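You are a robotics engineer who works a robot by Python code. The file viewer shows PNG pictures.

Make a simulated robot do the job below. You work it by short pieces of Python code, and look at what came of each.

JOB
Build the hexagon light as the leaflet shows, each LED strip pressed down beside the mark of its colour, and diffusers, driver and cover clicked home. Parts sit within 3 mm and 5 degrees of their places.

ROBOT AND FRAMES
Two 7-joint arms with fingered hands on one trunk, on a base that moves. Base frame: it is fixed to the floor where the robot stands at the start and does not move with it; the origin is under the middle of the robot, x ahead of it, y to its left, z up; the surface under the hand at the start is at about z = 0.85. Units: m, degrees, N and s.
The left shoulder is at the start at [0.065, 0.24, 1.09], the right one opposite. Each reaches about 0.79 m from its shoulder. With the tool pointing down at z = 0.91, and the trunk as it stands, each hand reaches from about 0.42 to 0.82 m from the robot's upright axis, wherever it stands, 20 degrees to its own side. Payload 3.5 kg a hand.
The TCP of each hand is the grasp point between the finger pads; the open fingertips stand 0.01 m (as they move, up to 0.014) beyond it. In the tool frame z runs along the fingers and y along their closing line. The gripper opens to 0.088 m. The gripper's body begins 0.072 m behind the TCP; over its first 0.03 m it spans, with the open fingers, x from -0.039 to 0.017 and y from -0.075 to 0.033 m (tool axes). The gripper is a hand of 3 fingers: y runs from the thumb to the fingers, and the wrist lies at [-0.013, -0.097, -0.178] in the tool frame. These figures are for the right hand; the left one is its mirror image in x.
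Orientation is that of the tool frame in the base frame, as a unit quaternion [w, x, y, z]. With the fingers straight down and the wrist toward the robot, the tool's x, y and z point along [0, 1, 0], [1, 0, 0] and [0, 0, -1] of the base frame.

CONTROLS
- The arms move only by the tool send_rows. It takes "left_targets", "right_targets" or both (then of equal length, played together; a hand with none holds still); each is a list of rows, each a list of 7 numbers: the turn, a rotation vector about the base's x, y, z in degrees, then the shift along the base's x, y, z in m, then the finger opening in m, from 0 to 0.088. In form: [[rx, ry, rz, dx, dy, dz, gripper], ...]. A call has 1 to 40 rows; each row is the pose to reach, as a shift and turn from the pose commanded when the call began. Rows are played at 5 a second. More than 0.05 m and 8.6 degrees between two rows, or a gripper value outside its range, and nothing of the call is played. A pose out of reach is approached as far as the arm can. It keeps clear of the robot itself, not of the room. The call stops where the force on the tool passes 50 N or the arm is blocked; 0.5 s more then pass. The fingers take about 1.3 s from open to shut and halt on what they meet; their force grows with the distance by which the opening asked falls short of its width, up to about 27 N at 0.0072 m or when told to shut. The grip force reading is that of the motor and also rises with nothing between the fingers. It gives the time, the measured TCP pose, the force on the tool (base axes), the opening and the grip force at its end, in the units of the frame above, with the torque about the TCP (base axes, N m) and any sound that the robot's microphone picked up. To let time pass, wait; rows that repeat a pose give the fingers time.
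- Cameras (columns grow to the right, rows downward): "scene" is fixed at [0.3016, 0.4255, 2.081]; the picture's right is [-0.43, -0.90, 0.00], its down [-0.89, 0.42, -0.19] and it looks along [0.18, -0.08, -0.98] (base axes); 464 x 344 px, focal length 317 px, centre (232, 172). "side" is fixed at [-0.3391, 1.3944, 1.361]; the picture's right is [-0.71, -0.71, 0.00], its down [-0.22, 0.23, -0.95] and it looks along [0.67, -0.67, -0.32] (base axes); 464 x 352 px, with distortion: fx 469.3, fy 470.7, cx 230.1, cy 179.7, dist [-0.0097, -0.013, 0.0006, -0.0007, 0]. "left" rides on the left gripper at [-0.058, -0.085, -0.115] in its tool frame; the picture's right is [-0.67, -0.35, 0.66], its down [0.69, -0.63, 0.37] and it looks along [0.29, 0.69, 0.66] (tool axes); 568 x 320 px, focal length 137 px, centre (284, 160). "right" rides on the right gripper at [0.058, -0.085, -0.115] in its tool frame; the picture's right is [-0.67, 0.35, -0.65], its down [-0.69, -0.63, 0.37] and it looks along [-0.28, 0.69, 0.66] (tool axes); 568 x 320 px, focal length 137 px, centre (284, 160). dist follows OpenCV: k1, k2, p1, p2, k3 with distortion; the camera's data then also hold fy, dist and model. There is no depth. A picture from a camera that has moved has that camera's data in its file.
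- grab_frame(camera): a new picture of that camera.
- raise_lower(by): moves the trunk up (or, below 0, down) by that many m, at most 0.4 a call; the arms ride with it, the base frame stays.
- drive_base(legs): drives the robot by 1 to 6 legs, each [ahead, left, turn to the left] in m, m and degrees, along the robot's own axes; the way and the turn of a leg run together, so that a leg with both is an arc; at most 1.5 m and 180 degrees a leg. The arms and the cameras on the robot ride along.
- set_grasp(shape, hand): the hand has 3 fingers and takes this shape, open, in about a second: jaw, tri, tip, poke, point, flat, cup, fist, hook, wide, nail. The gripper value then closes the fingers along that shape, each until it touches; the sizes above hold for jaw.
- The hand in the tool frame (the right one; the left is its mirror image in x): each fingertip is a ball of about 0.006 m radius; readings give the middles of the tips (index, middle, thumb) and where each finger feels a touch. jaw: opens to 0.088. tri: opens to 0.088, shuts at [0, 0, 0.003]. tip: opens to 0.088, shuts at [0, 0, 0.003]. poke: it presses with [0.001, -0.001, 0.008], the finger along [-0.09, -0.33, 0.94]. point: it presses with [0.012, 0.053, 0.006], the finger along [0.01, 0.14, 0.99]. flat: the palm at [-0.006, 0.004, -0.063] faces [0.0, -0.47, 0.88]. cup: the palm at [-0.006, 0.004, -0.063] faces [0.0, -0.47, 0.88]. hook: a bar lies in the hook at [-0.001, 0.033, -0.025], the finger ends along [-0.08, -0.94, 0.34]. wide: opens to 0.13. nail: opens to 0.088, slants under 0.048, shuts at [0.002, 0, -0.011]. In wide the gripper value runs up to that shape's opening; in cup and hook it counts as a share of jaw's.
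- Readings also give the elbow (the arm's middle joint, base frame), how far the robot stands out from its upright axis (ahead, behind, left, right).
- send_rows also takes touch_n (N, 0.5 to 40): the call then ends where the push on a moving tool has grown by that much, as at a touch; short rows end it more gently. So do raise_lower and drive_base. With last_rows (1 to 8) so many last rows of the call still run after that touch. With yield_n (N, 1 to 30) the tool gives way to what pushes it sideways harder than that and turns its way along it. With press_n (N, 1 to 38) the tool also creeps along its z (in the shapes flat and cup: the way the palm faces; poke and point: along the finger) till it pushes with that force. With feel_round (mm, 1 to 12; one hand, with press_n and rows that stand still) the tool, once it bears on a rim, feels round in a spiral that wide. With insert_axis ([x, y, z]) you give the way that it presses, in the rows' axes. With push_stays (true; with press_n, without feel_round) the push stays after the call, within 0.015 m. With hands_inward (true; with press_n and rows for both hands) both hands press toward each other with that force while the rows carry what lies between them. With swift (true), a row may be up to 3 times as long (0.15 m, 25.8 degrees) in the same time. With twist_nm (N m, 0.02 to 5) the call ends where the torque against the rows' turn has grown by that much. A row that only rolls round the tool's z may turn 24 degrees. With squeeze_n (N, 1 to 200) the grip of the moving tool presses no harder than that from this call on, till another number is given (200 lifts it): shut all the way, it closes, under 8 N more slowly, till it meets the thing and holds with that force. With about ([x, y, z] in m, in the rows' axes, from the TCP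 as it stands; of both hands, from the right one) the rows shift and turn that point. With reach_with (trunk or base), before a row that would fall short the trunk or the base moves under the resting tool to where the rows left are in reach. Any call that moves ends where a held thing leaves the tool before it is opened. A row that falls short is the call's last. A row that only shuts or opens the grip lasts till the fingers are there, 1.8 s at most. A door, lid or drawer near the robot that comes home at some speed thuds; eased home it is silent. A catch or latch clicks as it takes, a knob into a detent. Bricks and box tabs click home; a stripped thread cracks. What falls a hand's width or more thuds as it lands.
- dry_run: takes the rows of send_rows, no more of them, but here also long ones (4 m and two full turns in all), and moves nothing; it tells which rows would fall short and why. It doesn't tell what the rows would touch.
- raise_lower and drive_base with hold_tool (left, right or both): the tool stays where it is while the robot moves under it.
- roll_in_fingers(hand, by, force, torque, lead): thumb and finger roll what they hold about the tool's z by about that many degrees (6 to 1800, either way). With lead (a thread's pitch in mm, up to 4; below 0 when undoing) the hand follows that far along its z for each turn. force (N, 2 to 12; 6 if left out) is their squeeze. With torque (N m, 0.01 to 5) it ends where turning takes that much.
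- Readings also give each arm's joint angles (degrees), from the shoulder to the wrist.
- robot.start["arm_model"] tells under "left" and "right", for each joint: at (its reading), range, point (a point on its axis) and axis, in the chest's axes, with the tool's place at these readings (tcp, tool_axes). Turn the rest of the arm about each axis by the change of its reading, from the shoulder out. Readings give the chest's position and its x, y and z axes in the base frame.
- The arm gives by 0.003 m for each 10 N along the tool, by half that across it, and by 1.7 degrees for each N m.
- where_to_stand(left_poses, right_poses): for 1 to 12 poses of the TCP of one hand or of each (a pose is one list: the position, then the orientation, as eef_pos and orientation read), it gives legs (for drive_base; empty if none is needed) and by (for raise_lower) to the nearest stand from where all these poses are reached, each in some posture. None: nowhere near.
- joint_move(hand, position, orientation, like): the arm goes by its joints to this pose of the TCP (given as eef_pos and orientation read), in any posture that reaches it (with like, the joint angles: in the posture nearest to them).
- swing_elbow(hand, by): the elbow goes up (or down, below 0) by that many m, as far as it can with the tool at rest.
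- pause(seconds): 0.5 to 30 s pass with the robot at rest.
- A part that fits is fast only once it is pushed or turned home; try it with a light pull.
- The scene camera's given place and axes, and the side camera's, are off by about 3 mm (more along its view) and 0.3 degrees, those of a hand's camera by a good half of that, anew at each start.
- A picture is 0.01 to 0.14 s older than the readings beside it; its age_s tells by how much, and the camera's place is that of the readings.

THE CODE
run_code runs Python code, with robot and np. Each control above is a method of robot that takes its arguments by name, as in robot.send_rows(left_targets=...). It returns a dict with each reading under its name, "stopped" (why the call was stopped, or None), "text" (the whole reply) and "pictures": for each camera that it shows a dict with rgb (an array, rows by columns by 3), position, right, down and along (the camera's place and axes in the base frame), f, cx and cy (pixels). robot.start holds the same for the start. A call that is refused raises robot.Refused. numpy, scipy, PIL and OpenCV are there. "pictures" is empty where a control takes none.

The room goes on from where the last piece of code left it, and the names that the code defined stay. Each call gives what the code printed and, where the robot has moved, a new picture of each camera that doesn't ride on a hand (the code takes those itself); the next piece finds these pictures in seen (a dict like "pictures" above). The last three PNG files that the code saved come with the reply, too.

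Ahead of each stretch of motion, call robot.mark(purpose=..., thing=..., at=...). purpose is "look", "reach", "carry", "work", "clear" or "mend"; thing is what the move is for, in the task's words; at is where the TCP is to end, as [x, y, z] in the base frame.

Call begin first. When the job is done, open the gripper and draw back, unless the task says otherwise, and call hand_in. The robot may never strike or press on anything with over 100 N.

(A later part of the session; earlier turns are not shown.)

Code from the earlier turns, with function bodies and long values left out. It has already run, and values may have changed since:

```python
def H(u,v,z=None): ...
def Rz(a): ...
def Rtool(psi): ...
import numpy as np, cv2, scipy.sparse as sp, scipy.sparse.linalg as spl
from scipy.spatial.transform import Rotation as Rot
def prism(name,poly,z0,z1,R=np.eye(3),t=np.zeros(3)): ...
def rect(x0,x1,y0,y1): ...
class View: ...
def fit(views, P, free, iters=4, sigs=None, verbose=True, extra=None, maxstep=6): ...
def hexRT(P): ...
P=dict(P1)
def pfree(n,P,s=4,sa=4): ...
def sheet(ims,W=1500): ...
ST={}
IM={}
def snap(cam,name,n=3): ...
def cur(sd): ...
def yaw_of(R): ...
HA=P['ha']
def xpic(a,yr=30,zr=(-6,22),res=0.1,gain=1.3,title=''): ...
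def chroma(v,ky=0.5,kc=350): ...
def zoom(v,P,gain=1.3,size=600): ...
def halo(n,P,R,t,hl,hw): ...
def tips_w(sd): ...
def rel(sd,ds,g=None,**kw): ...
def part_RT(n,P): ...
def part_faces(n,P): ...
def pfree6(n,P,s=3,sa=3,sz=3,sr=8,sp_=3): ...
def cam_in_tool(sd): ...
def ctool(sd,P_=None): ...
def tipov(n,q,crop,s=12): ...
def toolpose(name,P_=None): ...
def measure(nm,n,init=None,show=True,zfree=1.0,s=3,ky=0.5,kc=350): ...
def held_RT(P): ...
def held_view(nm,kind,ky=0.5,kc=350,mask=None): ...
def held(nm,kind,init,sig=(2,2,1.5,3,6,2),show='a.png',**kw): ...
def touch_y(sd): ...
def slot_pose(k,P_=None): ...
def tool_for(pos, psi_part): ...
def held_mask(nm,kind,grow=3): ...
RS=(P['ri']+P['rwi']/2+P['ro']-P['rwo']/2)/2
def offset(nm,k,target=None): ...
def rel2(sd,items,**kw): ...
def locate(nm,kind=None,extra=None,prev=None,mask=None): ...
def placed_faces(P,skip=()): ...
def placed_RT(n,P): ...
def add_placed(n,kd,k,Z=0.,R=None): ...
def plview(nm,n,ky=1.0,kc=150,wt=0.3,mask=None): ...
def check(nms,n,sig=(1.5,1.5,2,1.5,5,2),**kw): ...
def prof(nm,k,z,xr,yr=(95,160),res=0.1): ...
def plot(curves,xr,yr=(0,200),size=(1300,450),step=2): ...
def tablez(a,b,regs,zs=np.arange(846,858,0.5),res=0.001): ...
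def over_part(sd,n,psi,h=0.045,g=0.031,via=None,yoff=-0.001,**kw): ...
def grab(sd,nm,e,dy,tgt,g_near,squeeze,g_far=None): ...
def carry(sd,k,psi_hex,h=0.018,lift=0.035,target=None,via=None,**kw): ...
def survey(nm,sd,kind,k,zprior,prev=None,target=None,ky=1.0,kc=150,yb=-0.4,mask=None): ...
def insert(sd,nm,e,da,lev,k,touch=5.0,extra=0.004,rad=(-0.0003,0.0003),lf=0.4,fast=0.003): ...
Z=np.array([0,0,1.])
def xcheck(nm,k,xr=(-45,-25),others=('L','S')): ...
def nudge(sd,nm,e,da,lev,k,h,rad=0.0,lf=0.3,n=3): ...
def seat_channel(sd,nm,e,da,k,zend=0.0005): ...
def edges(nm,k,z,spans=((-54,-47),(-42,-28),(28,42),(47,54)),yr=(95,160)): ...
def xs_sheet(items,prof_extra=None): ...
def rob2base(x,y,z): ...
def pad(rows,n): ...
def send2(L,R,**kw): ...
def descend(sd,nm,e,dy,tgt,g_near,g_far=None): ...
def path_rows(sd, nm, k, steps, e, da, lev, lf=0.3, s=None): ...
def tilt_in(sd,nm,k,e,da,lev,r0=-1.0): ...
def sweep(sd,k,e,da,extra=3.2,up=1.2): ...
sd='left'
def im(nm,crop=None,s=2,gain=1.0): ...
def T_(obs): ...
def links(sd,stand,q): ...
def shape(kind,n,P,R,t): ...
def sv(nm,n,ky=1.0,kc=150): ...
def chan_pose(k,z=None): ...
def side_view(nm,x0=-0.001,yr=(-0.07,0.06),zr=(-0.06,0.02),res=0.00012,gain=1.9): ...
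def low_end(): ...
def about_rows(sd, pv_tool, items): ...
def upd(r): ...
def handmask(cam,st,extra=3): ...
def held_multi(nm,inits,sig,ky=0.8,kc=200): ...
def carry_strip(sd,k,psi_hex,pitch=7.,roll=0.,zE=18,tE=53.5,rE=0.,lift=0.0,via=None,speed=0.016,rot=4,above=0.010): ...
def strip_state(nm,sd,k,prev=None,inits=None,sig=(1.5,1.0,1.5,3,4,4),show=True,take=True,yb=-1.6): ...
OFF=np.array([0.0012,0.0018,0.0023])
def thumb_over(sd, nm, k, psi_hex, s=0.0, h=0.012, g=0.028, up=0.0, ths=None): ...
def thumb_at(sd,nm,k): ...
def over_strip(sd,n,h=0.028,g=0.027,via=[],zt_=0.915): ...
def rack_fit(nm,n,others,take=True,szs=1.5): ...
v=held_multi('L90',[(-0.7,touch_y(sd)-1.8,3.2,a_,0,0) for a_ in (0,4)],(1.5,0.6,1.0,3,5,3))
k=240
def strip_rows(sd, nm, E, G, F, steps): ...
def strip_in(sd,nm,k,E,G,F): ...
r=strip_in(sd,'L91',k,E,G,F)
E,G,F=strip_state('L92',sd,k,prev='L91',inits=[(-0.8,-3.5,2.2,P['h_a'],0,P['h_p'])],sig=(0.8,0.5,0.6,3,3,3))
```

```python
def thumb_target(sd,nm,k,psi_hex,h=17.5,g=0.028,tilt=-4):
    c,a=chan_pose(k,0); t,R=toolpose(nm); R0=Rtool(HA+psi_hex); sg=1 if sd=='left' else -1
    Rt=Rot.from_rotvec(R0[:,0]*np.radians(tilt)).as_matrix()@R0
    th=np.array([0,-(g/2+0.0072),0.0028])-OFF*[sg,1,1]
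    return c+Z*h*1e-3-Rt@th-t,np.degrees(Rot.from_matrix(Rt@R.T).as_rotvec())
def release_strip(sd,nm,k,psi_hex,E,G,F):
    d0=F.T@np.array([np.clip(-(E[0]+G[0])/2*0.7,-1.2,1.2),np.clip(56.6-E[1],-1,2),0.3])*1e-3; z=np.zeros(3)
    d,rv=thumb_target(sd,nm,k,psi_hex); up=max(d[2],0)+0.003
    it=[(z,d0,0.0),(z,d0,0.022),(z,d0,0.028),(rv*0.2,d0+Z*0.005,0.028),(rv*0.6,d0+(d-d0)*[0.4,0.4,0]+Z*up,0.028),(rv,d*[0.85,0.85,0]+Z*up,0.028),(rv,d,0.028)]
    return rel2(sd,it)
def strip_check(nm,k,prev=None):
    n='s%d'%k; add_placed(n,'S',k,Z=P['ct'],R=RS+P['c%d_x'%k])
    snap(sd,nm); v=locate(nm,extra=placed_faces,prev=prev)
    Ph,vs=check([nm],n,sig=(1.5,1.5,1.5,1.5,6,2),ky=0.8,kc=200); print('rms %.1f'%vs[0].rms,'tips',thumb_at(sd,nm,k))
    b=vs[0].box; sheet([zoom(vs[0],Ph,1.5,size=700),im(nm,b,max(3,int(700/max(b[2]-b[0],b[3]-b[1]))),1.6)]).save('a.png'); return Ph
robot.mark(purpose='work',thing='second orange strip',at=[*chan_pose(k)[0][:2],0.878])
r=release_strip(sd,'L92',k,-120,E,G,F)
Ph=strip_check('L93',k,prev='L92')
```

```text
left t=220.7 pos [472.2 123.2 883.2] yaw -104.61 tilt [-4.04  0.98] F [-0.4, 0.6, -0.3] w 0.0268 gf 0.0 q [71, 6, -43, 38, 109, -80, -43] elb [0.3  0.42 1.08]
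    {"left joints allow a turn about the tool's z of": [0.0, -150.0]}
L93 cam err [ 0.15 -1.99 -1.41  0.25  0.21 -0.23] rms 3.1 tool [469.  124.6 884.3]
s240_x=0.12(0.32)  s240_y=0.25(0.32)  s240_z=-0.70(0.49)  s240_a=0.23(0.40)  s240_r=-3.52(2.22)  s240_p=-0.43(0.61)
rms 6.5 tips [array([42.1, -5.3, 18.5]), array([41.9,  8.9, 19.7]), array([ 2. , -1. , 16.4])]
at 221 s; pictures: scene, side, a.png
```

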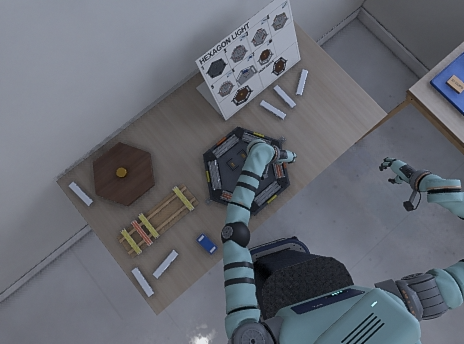

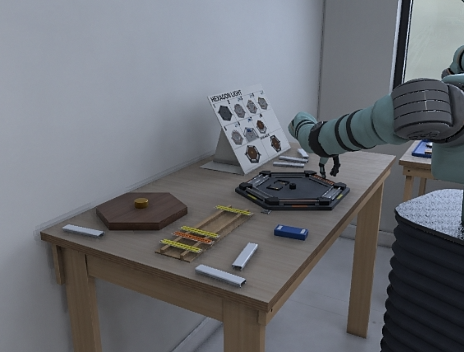

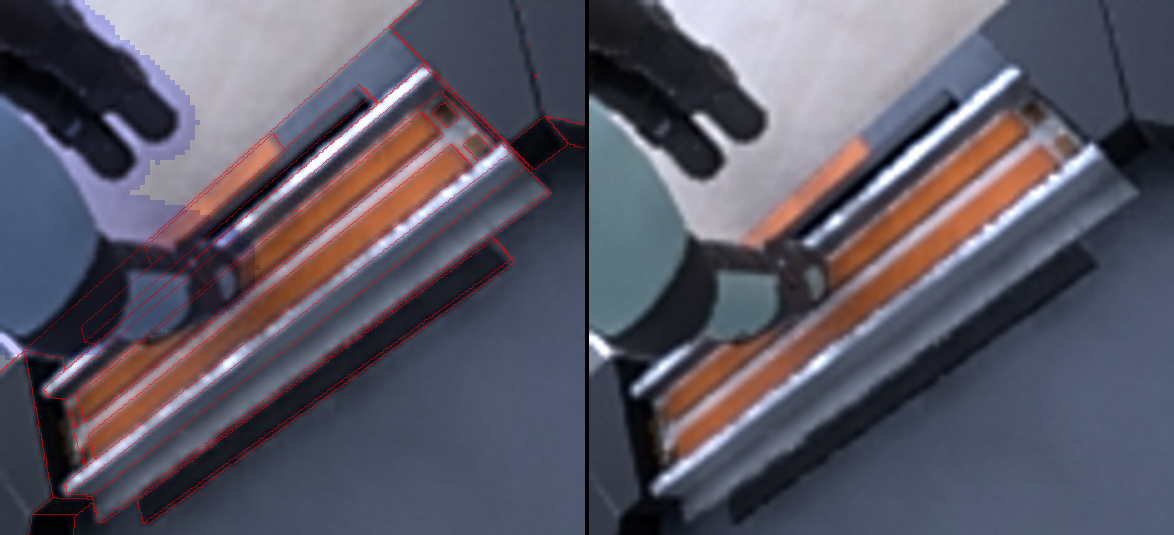

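```python
def press_strip(sd,nm,k,f=15,n=6):
    T=thumb_at(sd,nm,k)[2]; er=Rz(HA+k)[:,0]; d=-er*T[0]*0.8e-3-Z*max(T[2]-14.0,0)*1e-3
    r=rel(sd,[d*0.7,d]); r=rel(sd,[Z*0]*n,press_n=f,insert_axis=[0,0,-1]); return r
r=press_strip(sd,'L93',k)
print('heard' ,r.get('heard'))
if r.get('heard'):
    robot.mark(purpose='reach',thing='third orange strip',at=[P['O3_x']*1e-3,P['O3_y']*1e-3,0.868])
    c=H(0.0715,0.4585,0); P.update(O3_x=c[0]*1000,O3_y=c[1]*1000); c=H(0.0715,0.508,0); P.update(Y3_x=c[0]*1000,Y3_y=c[1]*1000)
    r=over_strip(sd,'O3',h=0.030,g=0.023,zt_=0.92)
    Pz,e,dy=rack_fit('L94','O3',['Y2','Y3'])
```

```text
left t=221.3 pos [473.4 124.5 880.7] yaw -104.50 tilt [-3.94  0.85] F [-0.6, 0.2, 0.4] w 0.0268 gf 0.0 q [71, 6, -43, 38, 109, -80, -44] elb [0.29 0.42 1.08]
    {'left_touch': [None, None, [-0.0037, -0.0226, 0.0102]], "left joints allow a turn about the tool's z of": [0.0, -150.0]}
left t=222.7 pos [473.  124.7 878.2] yaw -104.61 tilt [-3.5   0.68] F [1.1, 1.2, 14.3] w 0.0292 gf 0.1 q [71, 5, -43, 36, 108, -80, -45] elb [0.29 0.41 1.08]
    {'left_mean force': [0.9, 1.37, 12.12], 'left_touch': [None, None, [-0.0022, -0.0229, 0.009]], 'right_mean force': [-0.02, 0.27, -0.19], "left joints allow a turn about the tool's z of": [0.0, -140.0], 'heard': 'snap'}
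heard snap
left t=227.5 pos [458.1 727.4 888.6] yaw -74.83 tilt [-0.26  0.2 ] F [0.1, 0.4, 0.4] w 0.0226 gf 0.1 q [27, 68, -16, 59, 138, -98, -56] elb [0.17 0.76 1.1 ]
    {"left joints allow a turn about the tool's z of": [80.0, -60.0]}
O3_x=456.03(0.26)  O3_y=730.21(0.28)  O3_a=14.93(0.19)  Y2_x=469.04(0.48)  Y2_y=696.99(0.55)  Y2_a=15.20(0.64)  Y3_x=442.98(0.14)  Y3_y=778.34(0.11)  Y3_a=15.01(0.07)  sz=11.50(0.38)
[5.2, 4.7, 4.8]
L94 tool [456.6 727.3 890.1] part in tool [ 0.3 -3.1 24.1] dyaw -0.18 [('Y2', [4.2, 32.4, 24.2]), ('Y3', [0.2, -53.0, 23.8])]
at 228 s; pictures: scene, side, a.png
```

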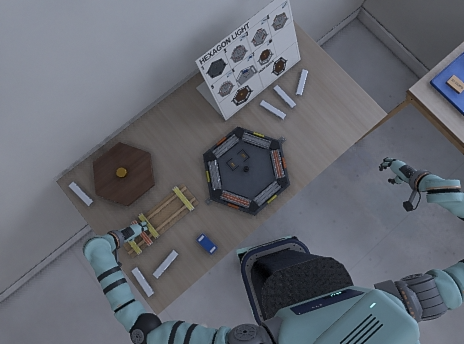

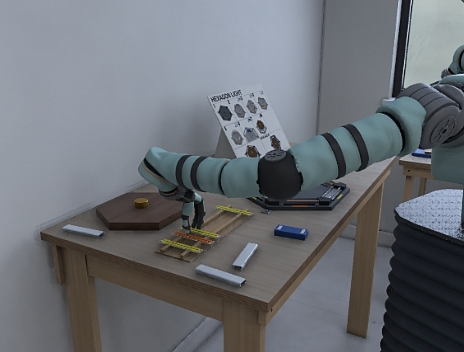

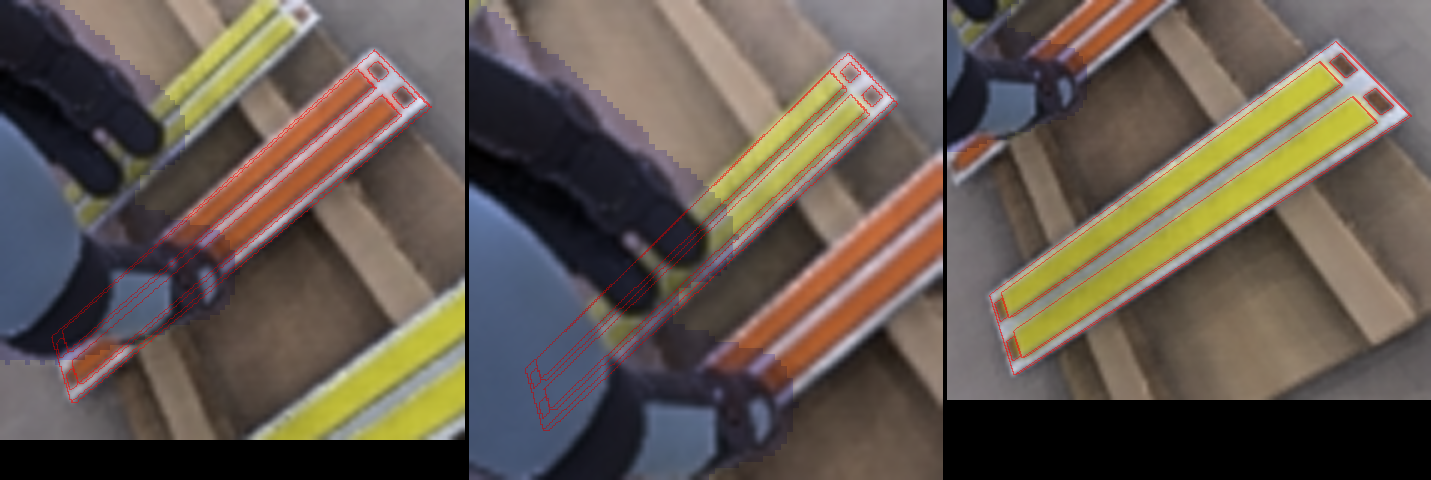

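```python
for m in ('O3','Y3'):
    for s_ in 'xya': P[m+'_'+s_]=Pz[m+'_'+s_]
r=descend(sd,'L94',e,dy,(-0.5,-1.5,2.6),0.023)
Pz,e,dy=rack_fit('L95','O3',['Y3','Y2'])
print(ST['left_fingertips'],ST.get('left_touch'))
```

```text
left t=228.6 pos [458.6 729.6 868.6] yaw -74.83 tilt [-0.36  0.07] F [0.6, 1.4, 2.9] w 0.0226 gf 0.1 q [27, 66, -16, 56, 136, -97, -59] elb [0.17 0.76 1.09]
    {'left_touch': [None, [0.01, 0.0268, 0.0035], None], "left joints allow a turn about the tool's z of": [40.0, -60.0]}
O3_x=456.68(0.25)  O3_y=731.60(0.30)  O3_a=14.95(0.25)  Y3_x=443.70(0.12)  Y3_y=779.65(0.11)  Y3_a=15.02(0.06)  Y2_x=470.27(0.53)  Y2_y=696.62(0.68)  Y2_a=15.00(0.81)  sz=10.35(0.34)
[5.1, 4.5, 5.2]
L95 tool [457.  730.7 869.1] part in tool [-0.1 -1.   4.3] dyaw -0.19 [('Y3', [-0.1, -50.8, 4.0]), ('Y2', [3.9, 36.3, 4.5])]
[[-0.0053, 0.0185, 0.004], [0.0101, 0.0174, 0.0031], [-0.0002, -0.0184, 0.0029]] [None, [0.01, 0.0268, 0.0035], None]
at 229 s; pictures: scene, side, a.png
```

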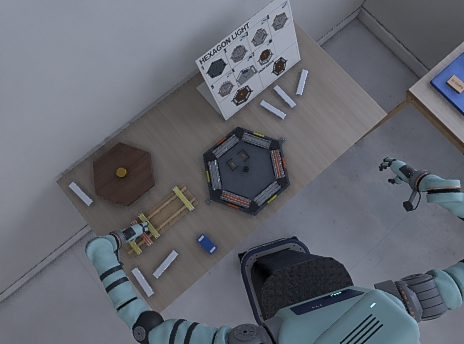

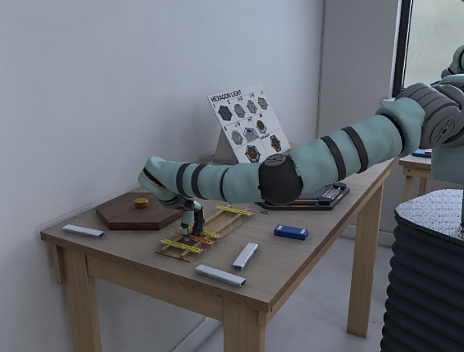

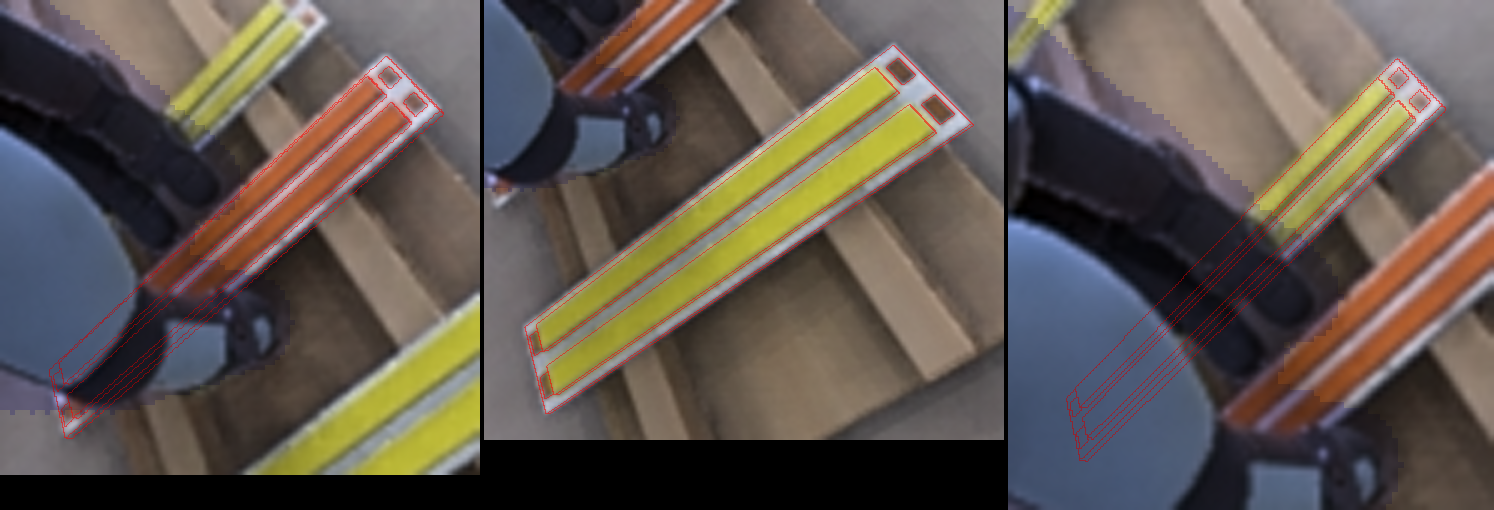

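```python
for s_ in 'xya': P['Y2_'+s_]=Pz['Y2_'+s_]
_,R=cur(sd); d=-R[:,1]*0.0024
r=rel(sd,[d*0.7,d-Z*0.0007])
Pz,e,dy=rack_fit('L96','O3',['Y3','Y2'])
print(ST['left_fingertips'],ST.get('left_touch'))
```

```text
left t=229.2 pos [458.9 729.9 868. ] yaw -74.94 tilt [-0.34 -0.05] F [1.4, 0.1, 4.1] w 0.0218 gf 0.0 q [27, 66, -16, 55, 136, -97, -59] elb [0.17 0.76 1.09]
    {'left_touch': [None, [0.0091, 0.0299, 0.0007], None], "left joints allow a turn about the tool's z of": [40.0, -60.0]}
O3_x=456.38(0.25)  O3_y=729.95(0.31)  O3_a=14.98(0.27)  Y3_x=443.48(0.12)  Y3_y=777.92(0.12)  Y3_a=14.93(0.07)  Y2_x=469.76(0.54)  Y2_y=694.10(0.71)  Y2_a=15.46(0.86)  sz=11.61(0.34)
[5.0, 4.6, 5.2]
L96 tool [456.4 730.5 868.6] part in tool [-0.1  0.5  2.5] dyaw -0.06 [('Y3', [-0.1, -49.1, 2.0]), ('Y2', [3.5, 38.6, 2.8])]
[[-0.0053, 0.0185, 0.004], [0.009, 0.017, 0.0027], [-0.0002, -0.0184, 0.0029]] [None, [0.0091, 0.0299, 0.0007], None]
at 229 s; pictures: scene, side, a.png
```

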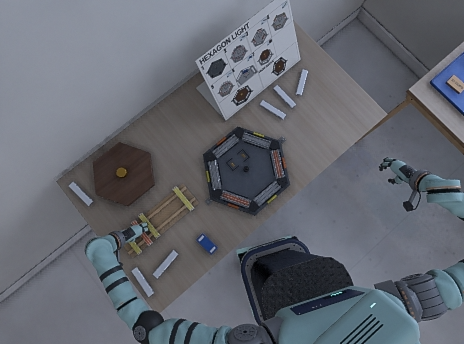

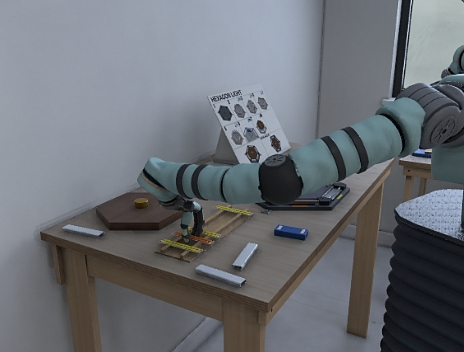

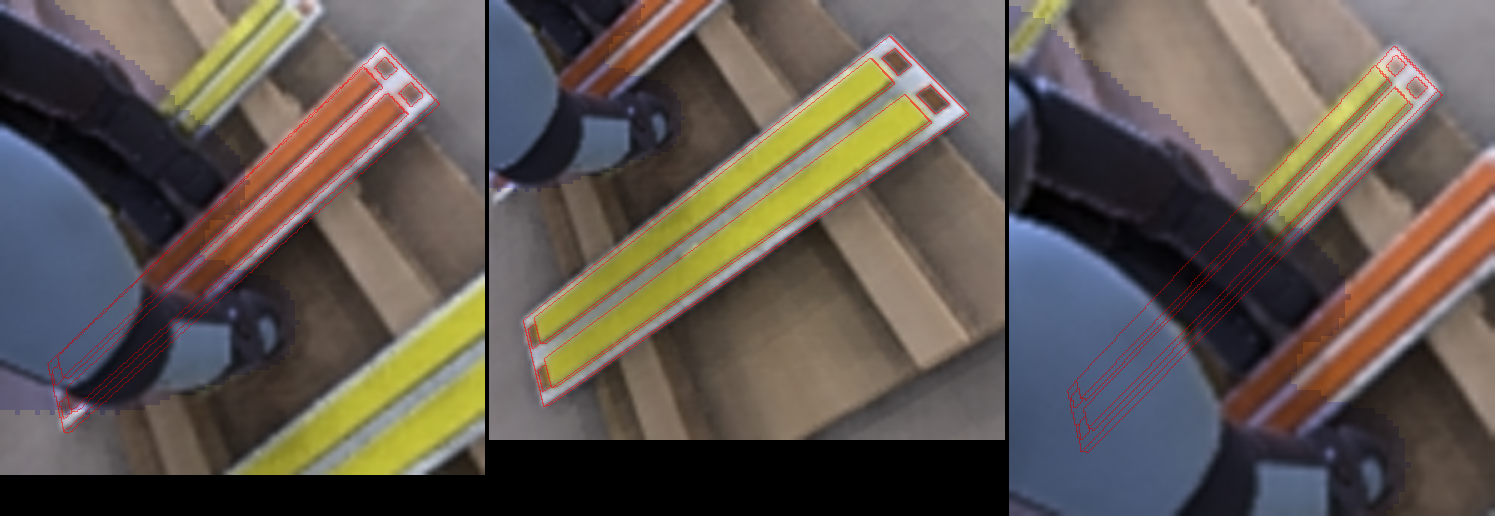

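```python
for s_ in 'xya': P['Y2_'+s_]=Pz['Y2_'+s_]
r=rel(sd,[Z*0.0014]*3,g=[0.023,0,0],squeeze_n=3)
print(ST['left_fingertips'],ST.get('left_touch'))
robot.mark(purpose='carry',thing='third orange strip',at=[*slot_pose(0)[0][:2],0.88])
r=rel(sd,[Z*0.002,Z*0.006,Z*0.011,Z*0.015])
print(ST['left_fingertips'],ST.get('left_touch'))
snap(sd,'L97')
v=held_multi('L97',[(-0.3,touch_y(sd)-1.5,2.5,a_,0,0) for a_ in (-3,0,3)],(1.5,0.6,1.0,3,5,3)); zoom(v,P,1.4,650).save('a.png')
```

```text
left t=230.4 pos [457.9 732.  869. ] yaw -74.94 tilt [-0.26  0.2 ] F [-0.5, -0.2, -0.1] w 0.0130 gf 2.6 q [27, 66, -16, 55, 136, -97, -59] elb [0.17 0.76 1.09]
    {'left_mean force': [-0.2, 0.11, -0.07], 'left_touch': [[-0.0051, 0.0088, 0.0039], [0.0092, 0.0084, 0.0045], [-0.0002, -0.0089, 0.0029]], 'right_mean force': [-0.34, 0.11, 0.33], "left joints allow a turn about the tool's z of": [40.0, -60.0]}
[[-0.0049, 0.0142, 0.0047], [0.0092, 0.0137, 0.0041], [-0.0004, -0.0137, 0.0026]] [[-0.0051, 0.0088, 0.0039], [0.0092, 0.0084, 0.0045], [-0.0002, -0.0089, 0.0029]]
left t=231.6 pos [457.9 730.5 882.6] yaw -74.94 tilt [-0.26  0.2 ] F [-0.2, -0.3, 0.3] w 0.0129 gf 3.3 q [27, 68, -15, 57, 137, -98, -57] elb [0.17 0.76 1.1 ]
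    {'left_touch': [[-0.006, 0.009, 0.0039], [0.0084, 0.0084, 0.0025], [-0.0002, -0.0089, 0.0034]], "left joints allow a turn about the tool's z of": [50.0, -60.0]}
[[-0.0049, 0.0142, 0.0047], [0.0081, 0.0134, 0.0019], [-0.0004, -0.0137, 0.0026]] [[-0.006, 0.009, 0.0039], [0.0084, 0.0084, 0.0025], [-0.0002, -0.0089, 0.0034]]
L97 h_x=-0.52 h_y=-1.30 h_z=2.38 h_a=1.73 h_r=-0.93 h_p=-1.61 rms 4.3
at 232 s; pictures: scene, side, a.png
```

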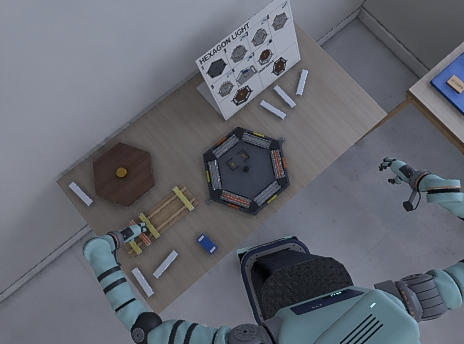

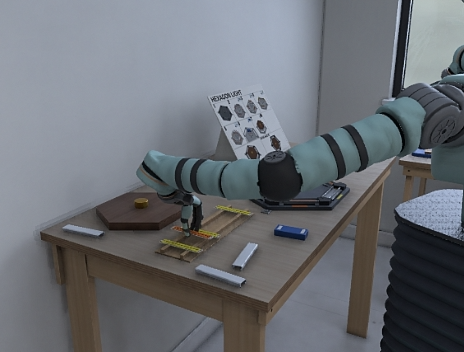

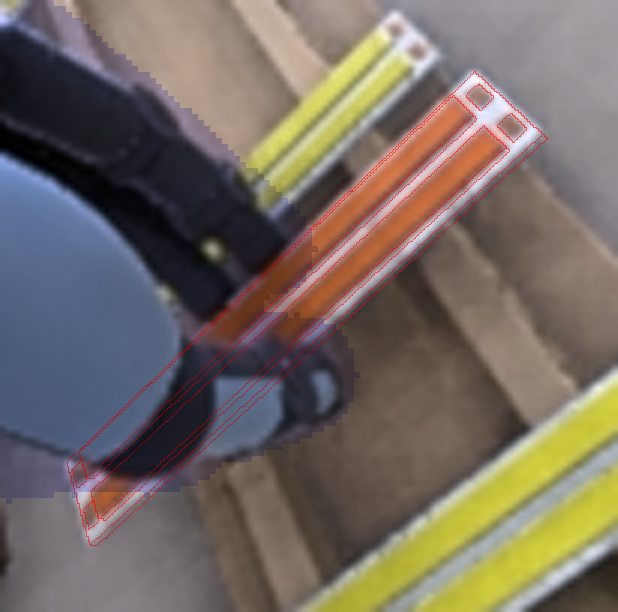

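```python
k=0
r=carry_strip(sd,k,0,pitch=10.0,roll=-9,zE=16,tE=52.5,rE=0.,lift=0.022,speed=0.026,rot=5,above=0.012)
if not r['stopped']: E,G,F=strip_state('L98',sd,k,inits=[(-0.5,touch_y(sd)-1.4,2.3,P['h_a'],0,P['h_p'])],sig=(0.8,0.5,0.6,3,3,3))
```

```text
high end above low end by 19.5 mm
left t=237.2 pos [626.1 304.  894.5] yaw 11.80 tilt [10.87 -6.47] F [-0.1, -0.1, -0.3] w 0.0121 gf 3.0 q [65, 12, -42, 51, 31, -91, 88] elb [0.3  0.46 1.06]
    {'left_touch': [[-0.0036, 0.0097, 0.004], [0.0079, 0.0088, 0.0045], [0.0011, -0.009, 0.003]], "left joints allow a turn about the tool's z of": [80.0, -20.0]}
L98 h_x=0.26 h_y=-1.86 h_z=2.23 h_a=-0.90 h_r=0.02 h_p=0.02 rms 5.1
L98 cam err [-0.67  0.98  0.11 -0.    0.03 -0.  ] rms 3.2 tool [623.9 305.3 895.5]
low end (r,t,z) [-5.1 48.9 18.4]  high end [  0.1 -62.1  36.9] outer edge higher by 2.6  tool [-1.  -5.9 30. ] thumb side r sign -1
at 237 s; pictures: scene, side, a.png
```

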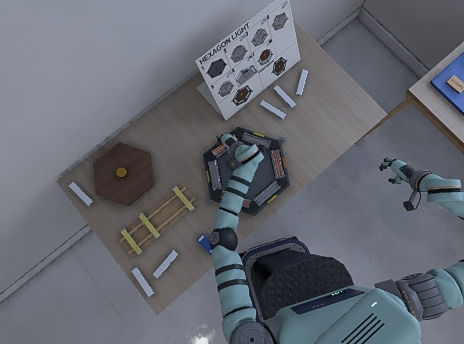

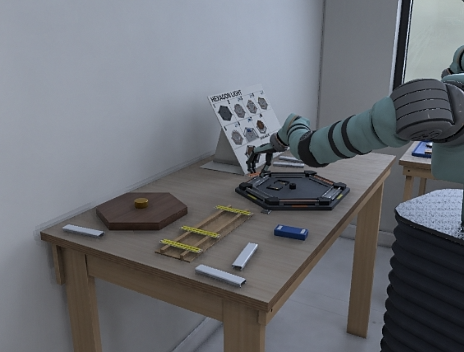

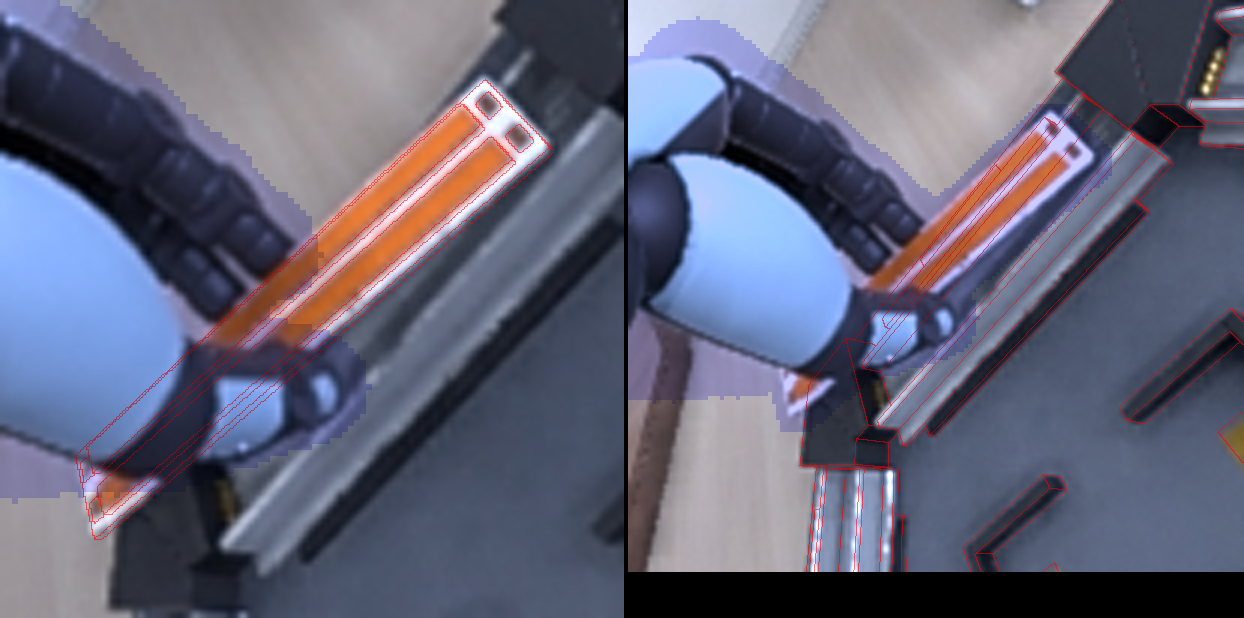

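```python
def strip_in(sd,nm,k,E,G,F):
    t,R=toolpose(nm); Rh,th=held_RT(P); w=F@R@Rh[:,1]; sg=np.sign(w[0]*w[2])
    steps=[(sg*1.8,54.5,min(E[2]-1.5,14.5),10,0.9,0,0),(sg*2,54.5,11.8,10.3,1,0,0),(sg*2,54.5,9.7,10.5,1,0,0),(sg*0.4,54.7,9,10.5,1,0,0),(-sg*1.2,55,8.4,10.5,1,0,0),(-sg*1.3,55.3,6.8,10.5,1,0.3,0),(-sg*0.5,55.9,5.2,10.7,1,0.7,0),(0,56.4,4.0,11,1,1,0)]
    if np.hypot(E[0]-sg*1.8,E[1]-54.5)>4: steps=[(0.4*E[0]+0.6*sg*1.8,0.4*E[1]+0.6*54.5,max(E[2]-1.5,15),10,0.5,0,0)]+steps
    it=strip_rows(sd,nm,E,G,F,steps); Rr=Rot.from_rotvec(np.radians(it[-1][0])).as_matrix(); c,a=chan_pose(k,0)
    hi=F@(t+it[-1][1]+Rr@R@(2*th-low_end())-c)*1000; wz=(Rr@R@Rh[:,1])[2]*18
    print('sigma',sg,'planned high end',np.round(hi,1),'roll left %.2f'%wz); assert abs(hi[0])<0.6 and abs(wz)<0.4
    rows=[[*map(float,r_),*map(float,d),float(g)] for r_,d,g in it]
    dr=robot.dry_run(**{sd+'_targets':rows})['text']; assert 'every row is in reach' in dr,dr
    return rel2(sd,it)
r=strip_in(sd,'L98',k,E,G,F)
E,G,F=strip_state('L99',sd,k,prev='L98',inits=[(P['h_x'],P['h_y'],2.2,P['h_a'],0,P['h_p'])],sig=(0.8,0.5,0.6,3,3,3))
```

```text
sigma 1.0 planned high end [ -0.  -54.2  25.5] roll left 0.03
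left t=240.0 pos [630.9 297.3 881.1] yaw 15.73 tilt [10.36  2.66] F [0.7, -0.6, 0.6] w 0.0145 gf 2.5 q [76, 4, -39, 24, 35, -82, 81] elb [0.3  0.4  1.11]
    {'left_touch': [[-0.0048, 0.0098, 0.0043], [0.0083, 0.0093, 0.0036], [0.0001, -0.0087, 0.0028]], "left joints allow a turn about the tool's z of": [60.0, 0.0]}
L99 h_x=0.11 h_y=-1.64 h_z=2.05 h_a=0.54 h_r=0.81 h_p=-0.32 rms 6.3
L99 cam err [-1.36  2.4  -0.22 -0.14 -0.06 -0.06] rms 3.8 tool [628.  299.5 882.1]
low end (r,t,z) [ 1.  55.6  3.8]  high end [ -1.7 -54.9  25.6] outer edge higher by -0.2  tool [ 1.3  0.8 16.7] thumb side r sign -1
at 240 s; pictures: scene, side, a.png
```

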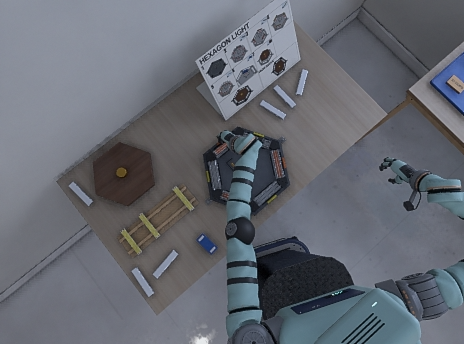

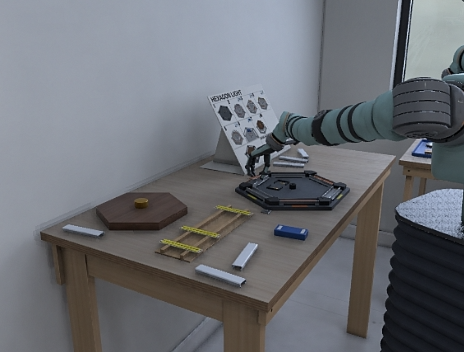

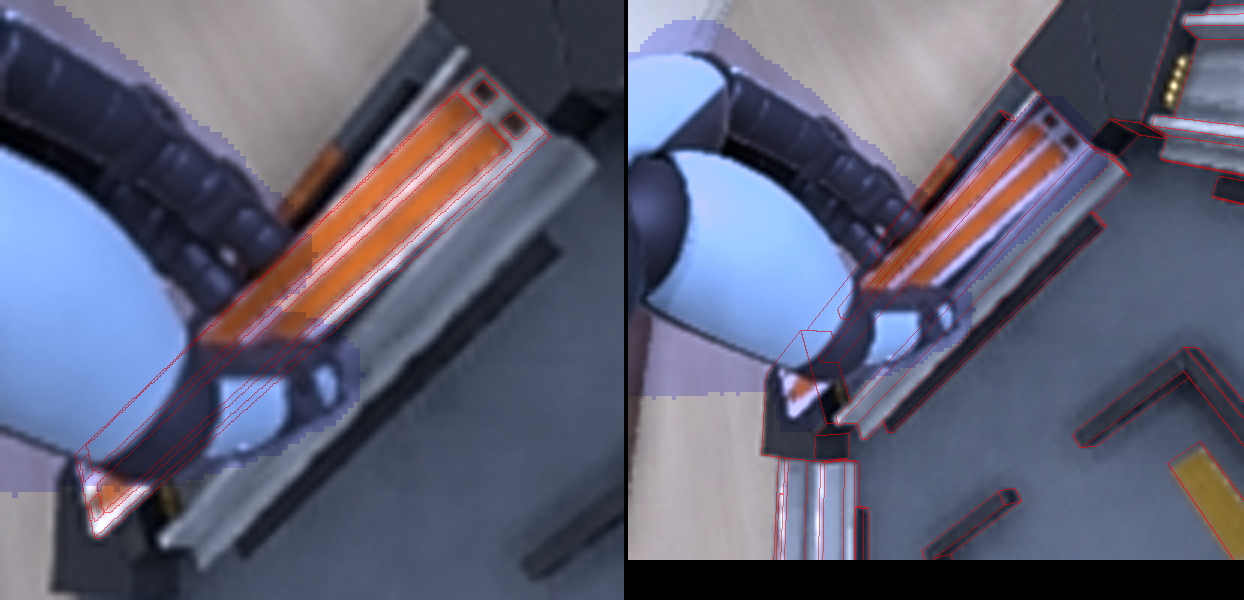

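```python
def thumb_target(sd,nm,k,psi_hex,h=17.5,g=0.028,tilt=-4,fingers=False):
    c,a=chan_pose(k,0); t,R=toolpose(nm); R0=Rtool(HA+psi_hex); sg=1 if sd=='left' else -1
    Rt=Rot.from_rotvec(R0[:,0]*np.radians(-tilt if fingers else tilt)).as_matrix()@R0
    th=(np.array([0.002*sg,g/2+0.006,0.0035]) if fingers else np.array([0,-(g/2+0.0072),0.0028]))-OFF*[sg,1,1]
    return c+Z*h*1e-3-Rt@th-t,np.degrees(Rot.from_matrix(Rt@R.T).as_rotvec())
def release_strip(sd,nm,k,psi_hex,E,G,F,fingers=None):
    d0=F.T@np.array([np.clip(-(E[0]+G[0])/2*0.7,-1.2,1.2),np.clip(56.6-E[1],-1,2),0.3])*1e-3; z=np.zeros(3)
    for fg in ((False,True) if fingers is None else (fingers,)):
        d,rv=thumb_target(sd,nm,k,psi_hex,fingers=fg); up=max(d[2],0)+0.003
        it=[(z,d0,0.0),(z,d0,0.022),(z,d0,0.028),(rv*0.2,d0+Z*0.005,0.028),(rv*0.6,d0+(d-d0)*[0.4,0.4,0]+Z*up,0.028),(rv,d*[0.85,0.85,0]+Z*up,0.028),(rv,d,0.028)]
        dr=robot.dry_run(**{sd+'_targets':[[*map(float,r_),*map(float,d_),float(g)] for r_,d_,g in it]})['text']
        if 'every row is in reach' in dr: break
        print(dr[:300])
    else: raise RuntimeError('no')
    P['fg']=fg; print('fingers' if fg else 'thumb'); return rel2(sd,it)
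def press_strip(sd,nm,k,f=15,n=6):
    T=thumb_at(sd,nm,k); T=(T[0]+T[1])/2 if P['fg'] else T[2]; er=Rz(HA+k)[:,0]; d=-er*T[0]*0.8e-3-Z*max(T[2]-14.0,0)*1e-3
    r=rel(sd,[d*0.7,d]); r=rel(sd,[Z*0]*n,press_n=f,insert_axis=[0,0,-1]); return r
robot.mark(purpose='work',thing='third orange strip',at=[*chan_pose(k)[0][:2],0.878])
r=release_strip(sd,'L99',k,0,E,G,F,fingers=True)
Ph=strip_check('L100',k,prev='L99')
```

```text
fingers
left t=243.6 pos [611.3 293.1 884.6] yaw 14.95 tilt [-1.15  3.77] F [0.1, 0.9, -0.3] w 0.0257 gf 0.1 q [65, 13, -35, 49, 43, -91, 86] elb [0.3  0.47 1.07]
    {"left joints allow a turn about the tool's z of": [70.0, -20.0]}
L100 cam err [-0.5   2.67 -0.94  0.1  -0.04 -0.06] rms 3.0 tool [608.5 294.8 885.2]
s0_x=0.68(0.39)  s0_y=-0.11(0.28)  s0_z=0.32(0.51)  s0_a=0.23(0.57)  s0_r=1.55(1.29)  s0_p=-0.22(0.79)
rms 3.4 tips [array([-0.5, -6.5, 17.2]), array([-0.9,  7.7, 17. ]), array([-40.6,  -1.4,  20.5])]
at 244 s; pictures: scene, side, a.png
```

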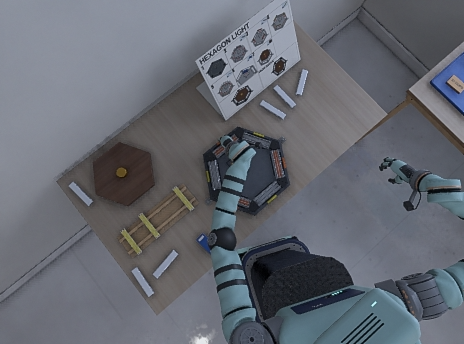

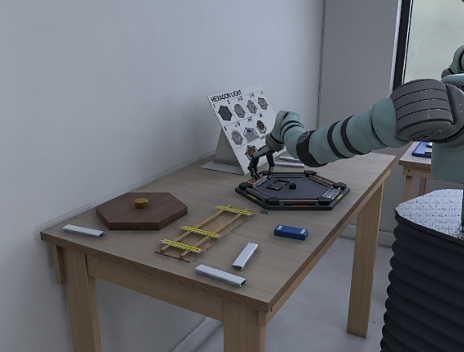

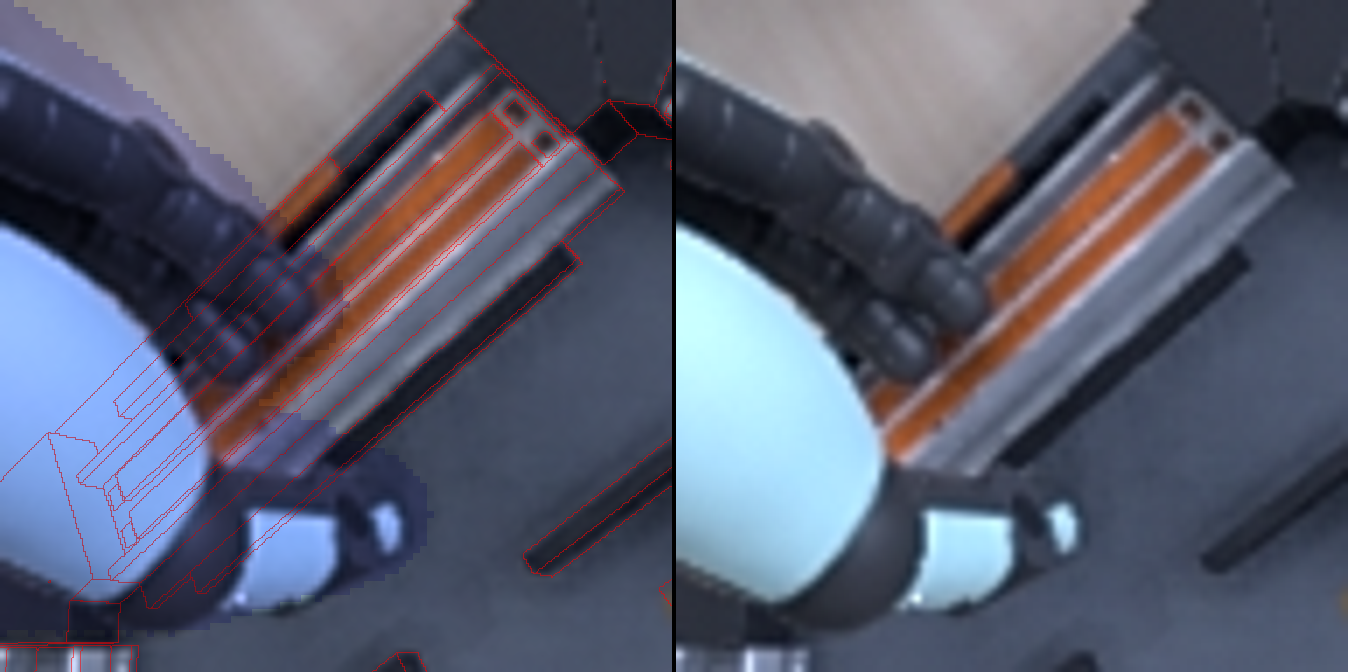

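```python
r=press_strip(sd,'L100',k)
print('heard' ,r.get('heard'))
if r.get('heard'):
    robot.mark(purpose='reach',thing='first yellow strip',at=[P['Y1_x']*1e-3,P['Y1_y']*1e-3,0.868])
    r=over_strip(sd,'Y1',h=0.028,g=0.026,zt_=0.915)
    Pz,e,dy=rack_fit('L101','Y1',[],szs=0.8)
```

```text
left t=244.2 pos [612.7 292.8 881.1] yaw 14.95 tilt [-1.15  3.77] F [0.9, 0.7, 0.3] w 0.0257 gf 0.0 q [65, 13, -35, 48, 43, -90, 86] elb [0.3  0.46 1.07]
    {"left joints allow a turn about the tool's z of": [70.0, -20.0]}
left t=245.9 pos [613.5 293.7 876.8] yaw 15.04 tilt [-1.14  3.04] F [0.0, 2.1, 14.3] w 0.0290 gf 0.1 q [65, 12, -36, 47, 41, -88, 86] elb [0.3  0.46 1.06]
    {'left_mean force': [0.84, 1.87, 11.92], 'left_touch': [[-0.0077, 0.0206, 0.0092], [0.0075, 0.0204, 0.0083], None], 'right_mean force': [0.08, 0.03, -0.03], "left joints allow a turn about the tool's z of": [70.0, -20.0], 'heard': 'snap'}
heard snap
left t=250.4 pos [509.4 532.8 887.5] yaw -75.18 tilt [0.88 0.35] F [-0.6, 0.4, 1.0] w 0.0261 gf 0.0 q [36, 50, -16, 75, 112, -93, -30] elb [0.21 0.7  1.05]
    {"left joints allow a turn about the tool's z of": [200.0, -210.0]}
Y1_x=510.22(0.31)  Y1_y=536.45(0.43)  Y1_a=15.17(0.22)  sz=11.52(0.67)
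[4.4]
L101 tool [508.3 533.4 888.7] part in tool [ 2.6 -2.1 22.7] dyaw 0.31 []
at 250 s; pictures: scene, side, a.png
```

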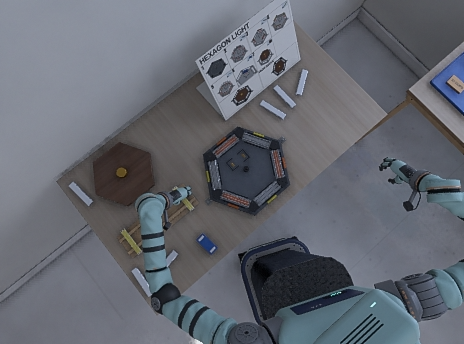

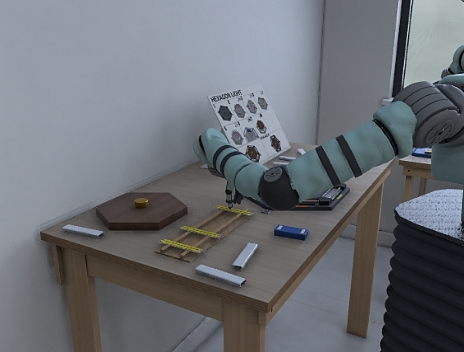

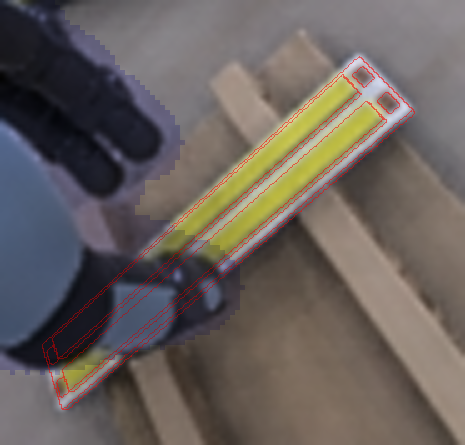

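```python
P.update(rk_u=70.8,rk_s=27.6,rk_w=5.0,rk_v0=223.5,rk_v1=543.,rk_b=47.,rk_du=0.,rk_dv=0.)
def rack_faces(P):
    R,t=hexRT(P); t=np.array([t[0],t[1],(P['zt']+P['sz'])*1e-3]); m=1e-3; u=P['rk_u']+P['rk_du']; v0=P['rk_v0']+P['rk_dv']; v1=P['rk_v1']+P['rk_dv']
    F=prism('R.b',np.array(rect(u-P['rk_b'],u+P['rk_b'],v0,v1))*m,-11.5*m,-9.5*m,R,t)
    for sg in (1,-1): F+=prism('R.r%d'%sg,np.array(rect(u+sg*P['rk_s']-P['rk_w'],u+sg*P['rk_s']+P['rk_w'],v0,v1))*m,-9.5*m,0,R,t)
    return F
def rack_view(nm,ns,box=(255,135,480,320)):
    p=IM[nm]; v=View(p,'L',lambda P:rack_faces(P)+sum([part_faces(o,P) for o in ns],[]),box,handmask('left',p['st'],2),focus=('R.r',)+tuple(n+'.' for n in ns),name=nm,wt=0.3,tile=30)
    v.uses=lambda k:k.startswith(('rk_',)+tuple(n+'_' for n in ns)) or k=='sz'
    return chroma(v,1.3,120)
P0=dict(P)
for nm,ns in (('L89',['Y1','O2','Y2','O3']),('L96',['Y2','O3','Y3']),('L59',['Y1','O1','O2','Y2'])):
    Pi=dict(P)
    if nm!='L96': Pi.update(Y2_x=470.3,Y2_y=697.2,Y2_a=15.)
    v=rack_view(nm,ns); fr={'sz':(0.4,11.2,1.5),'rk_du':(0.4,0,2),'rk_dv':(0.4,0,2),'rk_s':(0.3,27.6,1),'rk_w':(0.3,5,0.5)}
    for m in ns: fr.update(pfree(m,Pi,2,1))
    Pz_,sds=fit([v],Pi,fr,5,sigs=[1.4,1.0,0.8],verbose=False); print(nm,{k_:round(Pz_[k_],2) for k_ in fr if not k_[1].isdigit()},'rms %.1f'%v.rms)
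zoom(v,Pz_,1.3,1000).save('a.png')
```

```text
L89 {'sz': np.float64(12.8), 'rk_du': np.float64(0.82), 'rk_dv': np.float64(0.03), 'rk_s': np.float64(27.87), 'rk_w': np.float64(4.9)} rms 4.0
L96 {'sz': np.float64(12.59), 'rk_du': np.float64(-0.57), 'rk_dv': np.float64(0.55), 'rk_s': np.float64(27.86), 'rk_w': np.float64(4.85)} rms 3.7
L59 {'sz': np.float64(12.53), 'rk_du': np.float64(0.81), 'rk_dv': np.float64(6.1), 'rk_s': np.float64(27.9), 'rk_w': np.float64(4.88)} rms 3.9
at 250 s; pictures: a.png
```

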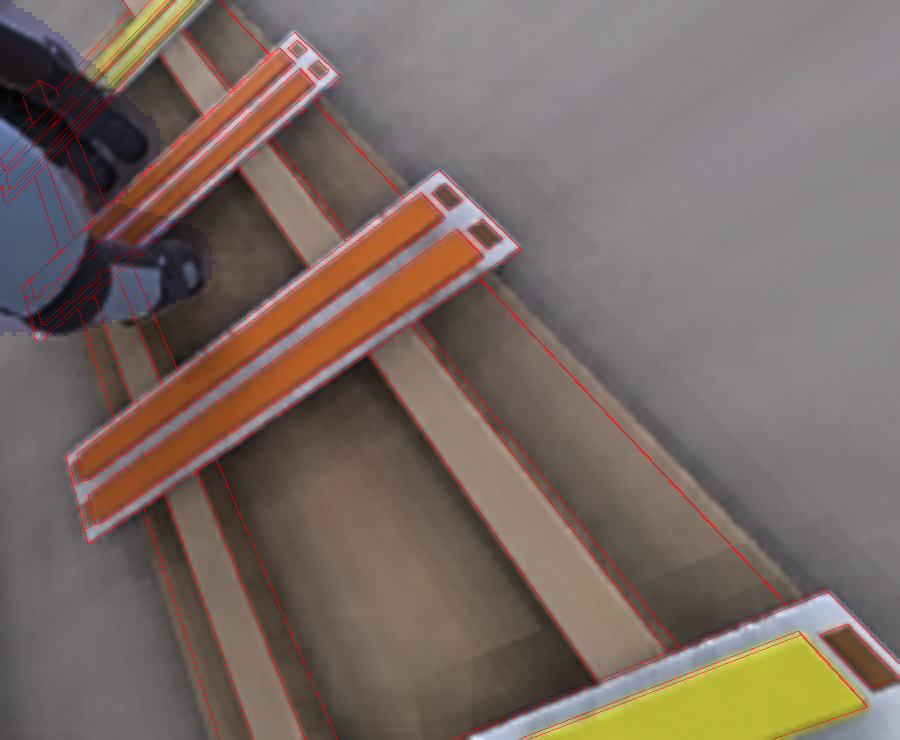

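```python
P.update(rk_s=27.88,rk_w=4.88,rk_b=49.5,rk_u=71.2)
def rack_fit2(nm,n,others,take=True):
    if take: snap(sd,nm)
    ns=[n]+list(others); v=rack_view(nm,ns); fr={'sz':(0.4,12.3,1.5),'rk_du':(0.4,0,2),'rk_dv':(0.4,0,3)}
    for m in ns: fr.update(pfree(m,P,2.5,1))
    Pz_,sds=fit([v],P,fr,6,sigs=[1.6,1.2,0.8],verbose=False); sz=Pz_['sz']-1.05
    Pi=dict(Pz_); Pi['sz']=sz; v2=sv(nm,n,0.8,200); fr=pfree(n,Pi,2,1); Pz,s2=fit([v2],Pi,fr,4,sigs=[1.2,0.8],verbose=False)
    t,R=toolpose(nm); Rp,tp=part_RT(n,Pz); e=R.T@(tp-t); dy=(Pz[n+'_a']-90-yaw_of(R)+90)%180-90
    print(nm,'sz %.2f'%sz,'rms %.1f %.1f'%(v.rms,v2.rms),'tool',np.round(t*1000,1),'part in tool',np.round(e*1000,1),'dyaw %.2f'%dy)
    zoom(v,Pz_,1.3,800).save('a.png'); return Pz,e,dy
Pz,e,dy=rack_fit2('L101','Y1',['Y2'],take=False)
for s_ in 'xya': P['Y1_'+s_]=Pz['Y1_'+s_]
r=descend(sd,'L101',e,dy,(-0.5,-1.8,2.4),0.026)
Pz,e,dy=rack_fit2('L102','Y1',['Y2'])
print(ST['left_fingertips'],ST.get('left_touch'))
```

```text
L101 sz 12.01 rms 2.4 4.3 tool [508.3 533.4 888.7] part in tool [ 2.6 -2.4 22.3] dyaw 0.33
left t=251.6 pos [511.7 534.6 869. ] yaw -74.60 tilt [0.23 0.03] F [0.3, 0.2, 0.1] w 0.0261 gf 0.1 q [36, 48, -15, 72, 111, -91, -33] elb [0.21 0.69 1.04]
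    {"left joints allow a turn about the tool's z of": [70.0, -200.0]}
L102 sz 11.71 rms 2.3 4.3 tool [511.8 535.6 869.4] part in tool [-0.9 -2.1  3.2] dyaw -0.16
[[-0.0046, 0.0184, 0.003], [0.009, 0.019, 0.0041], [0.0, -0.0201, 0.003]] None
at 252 s; pictures: scene, side, a.png
```

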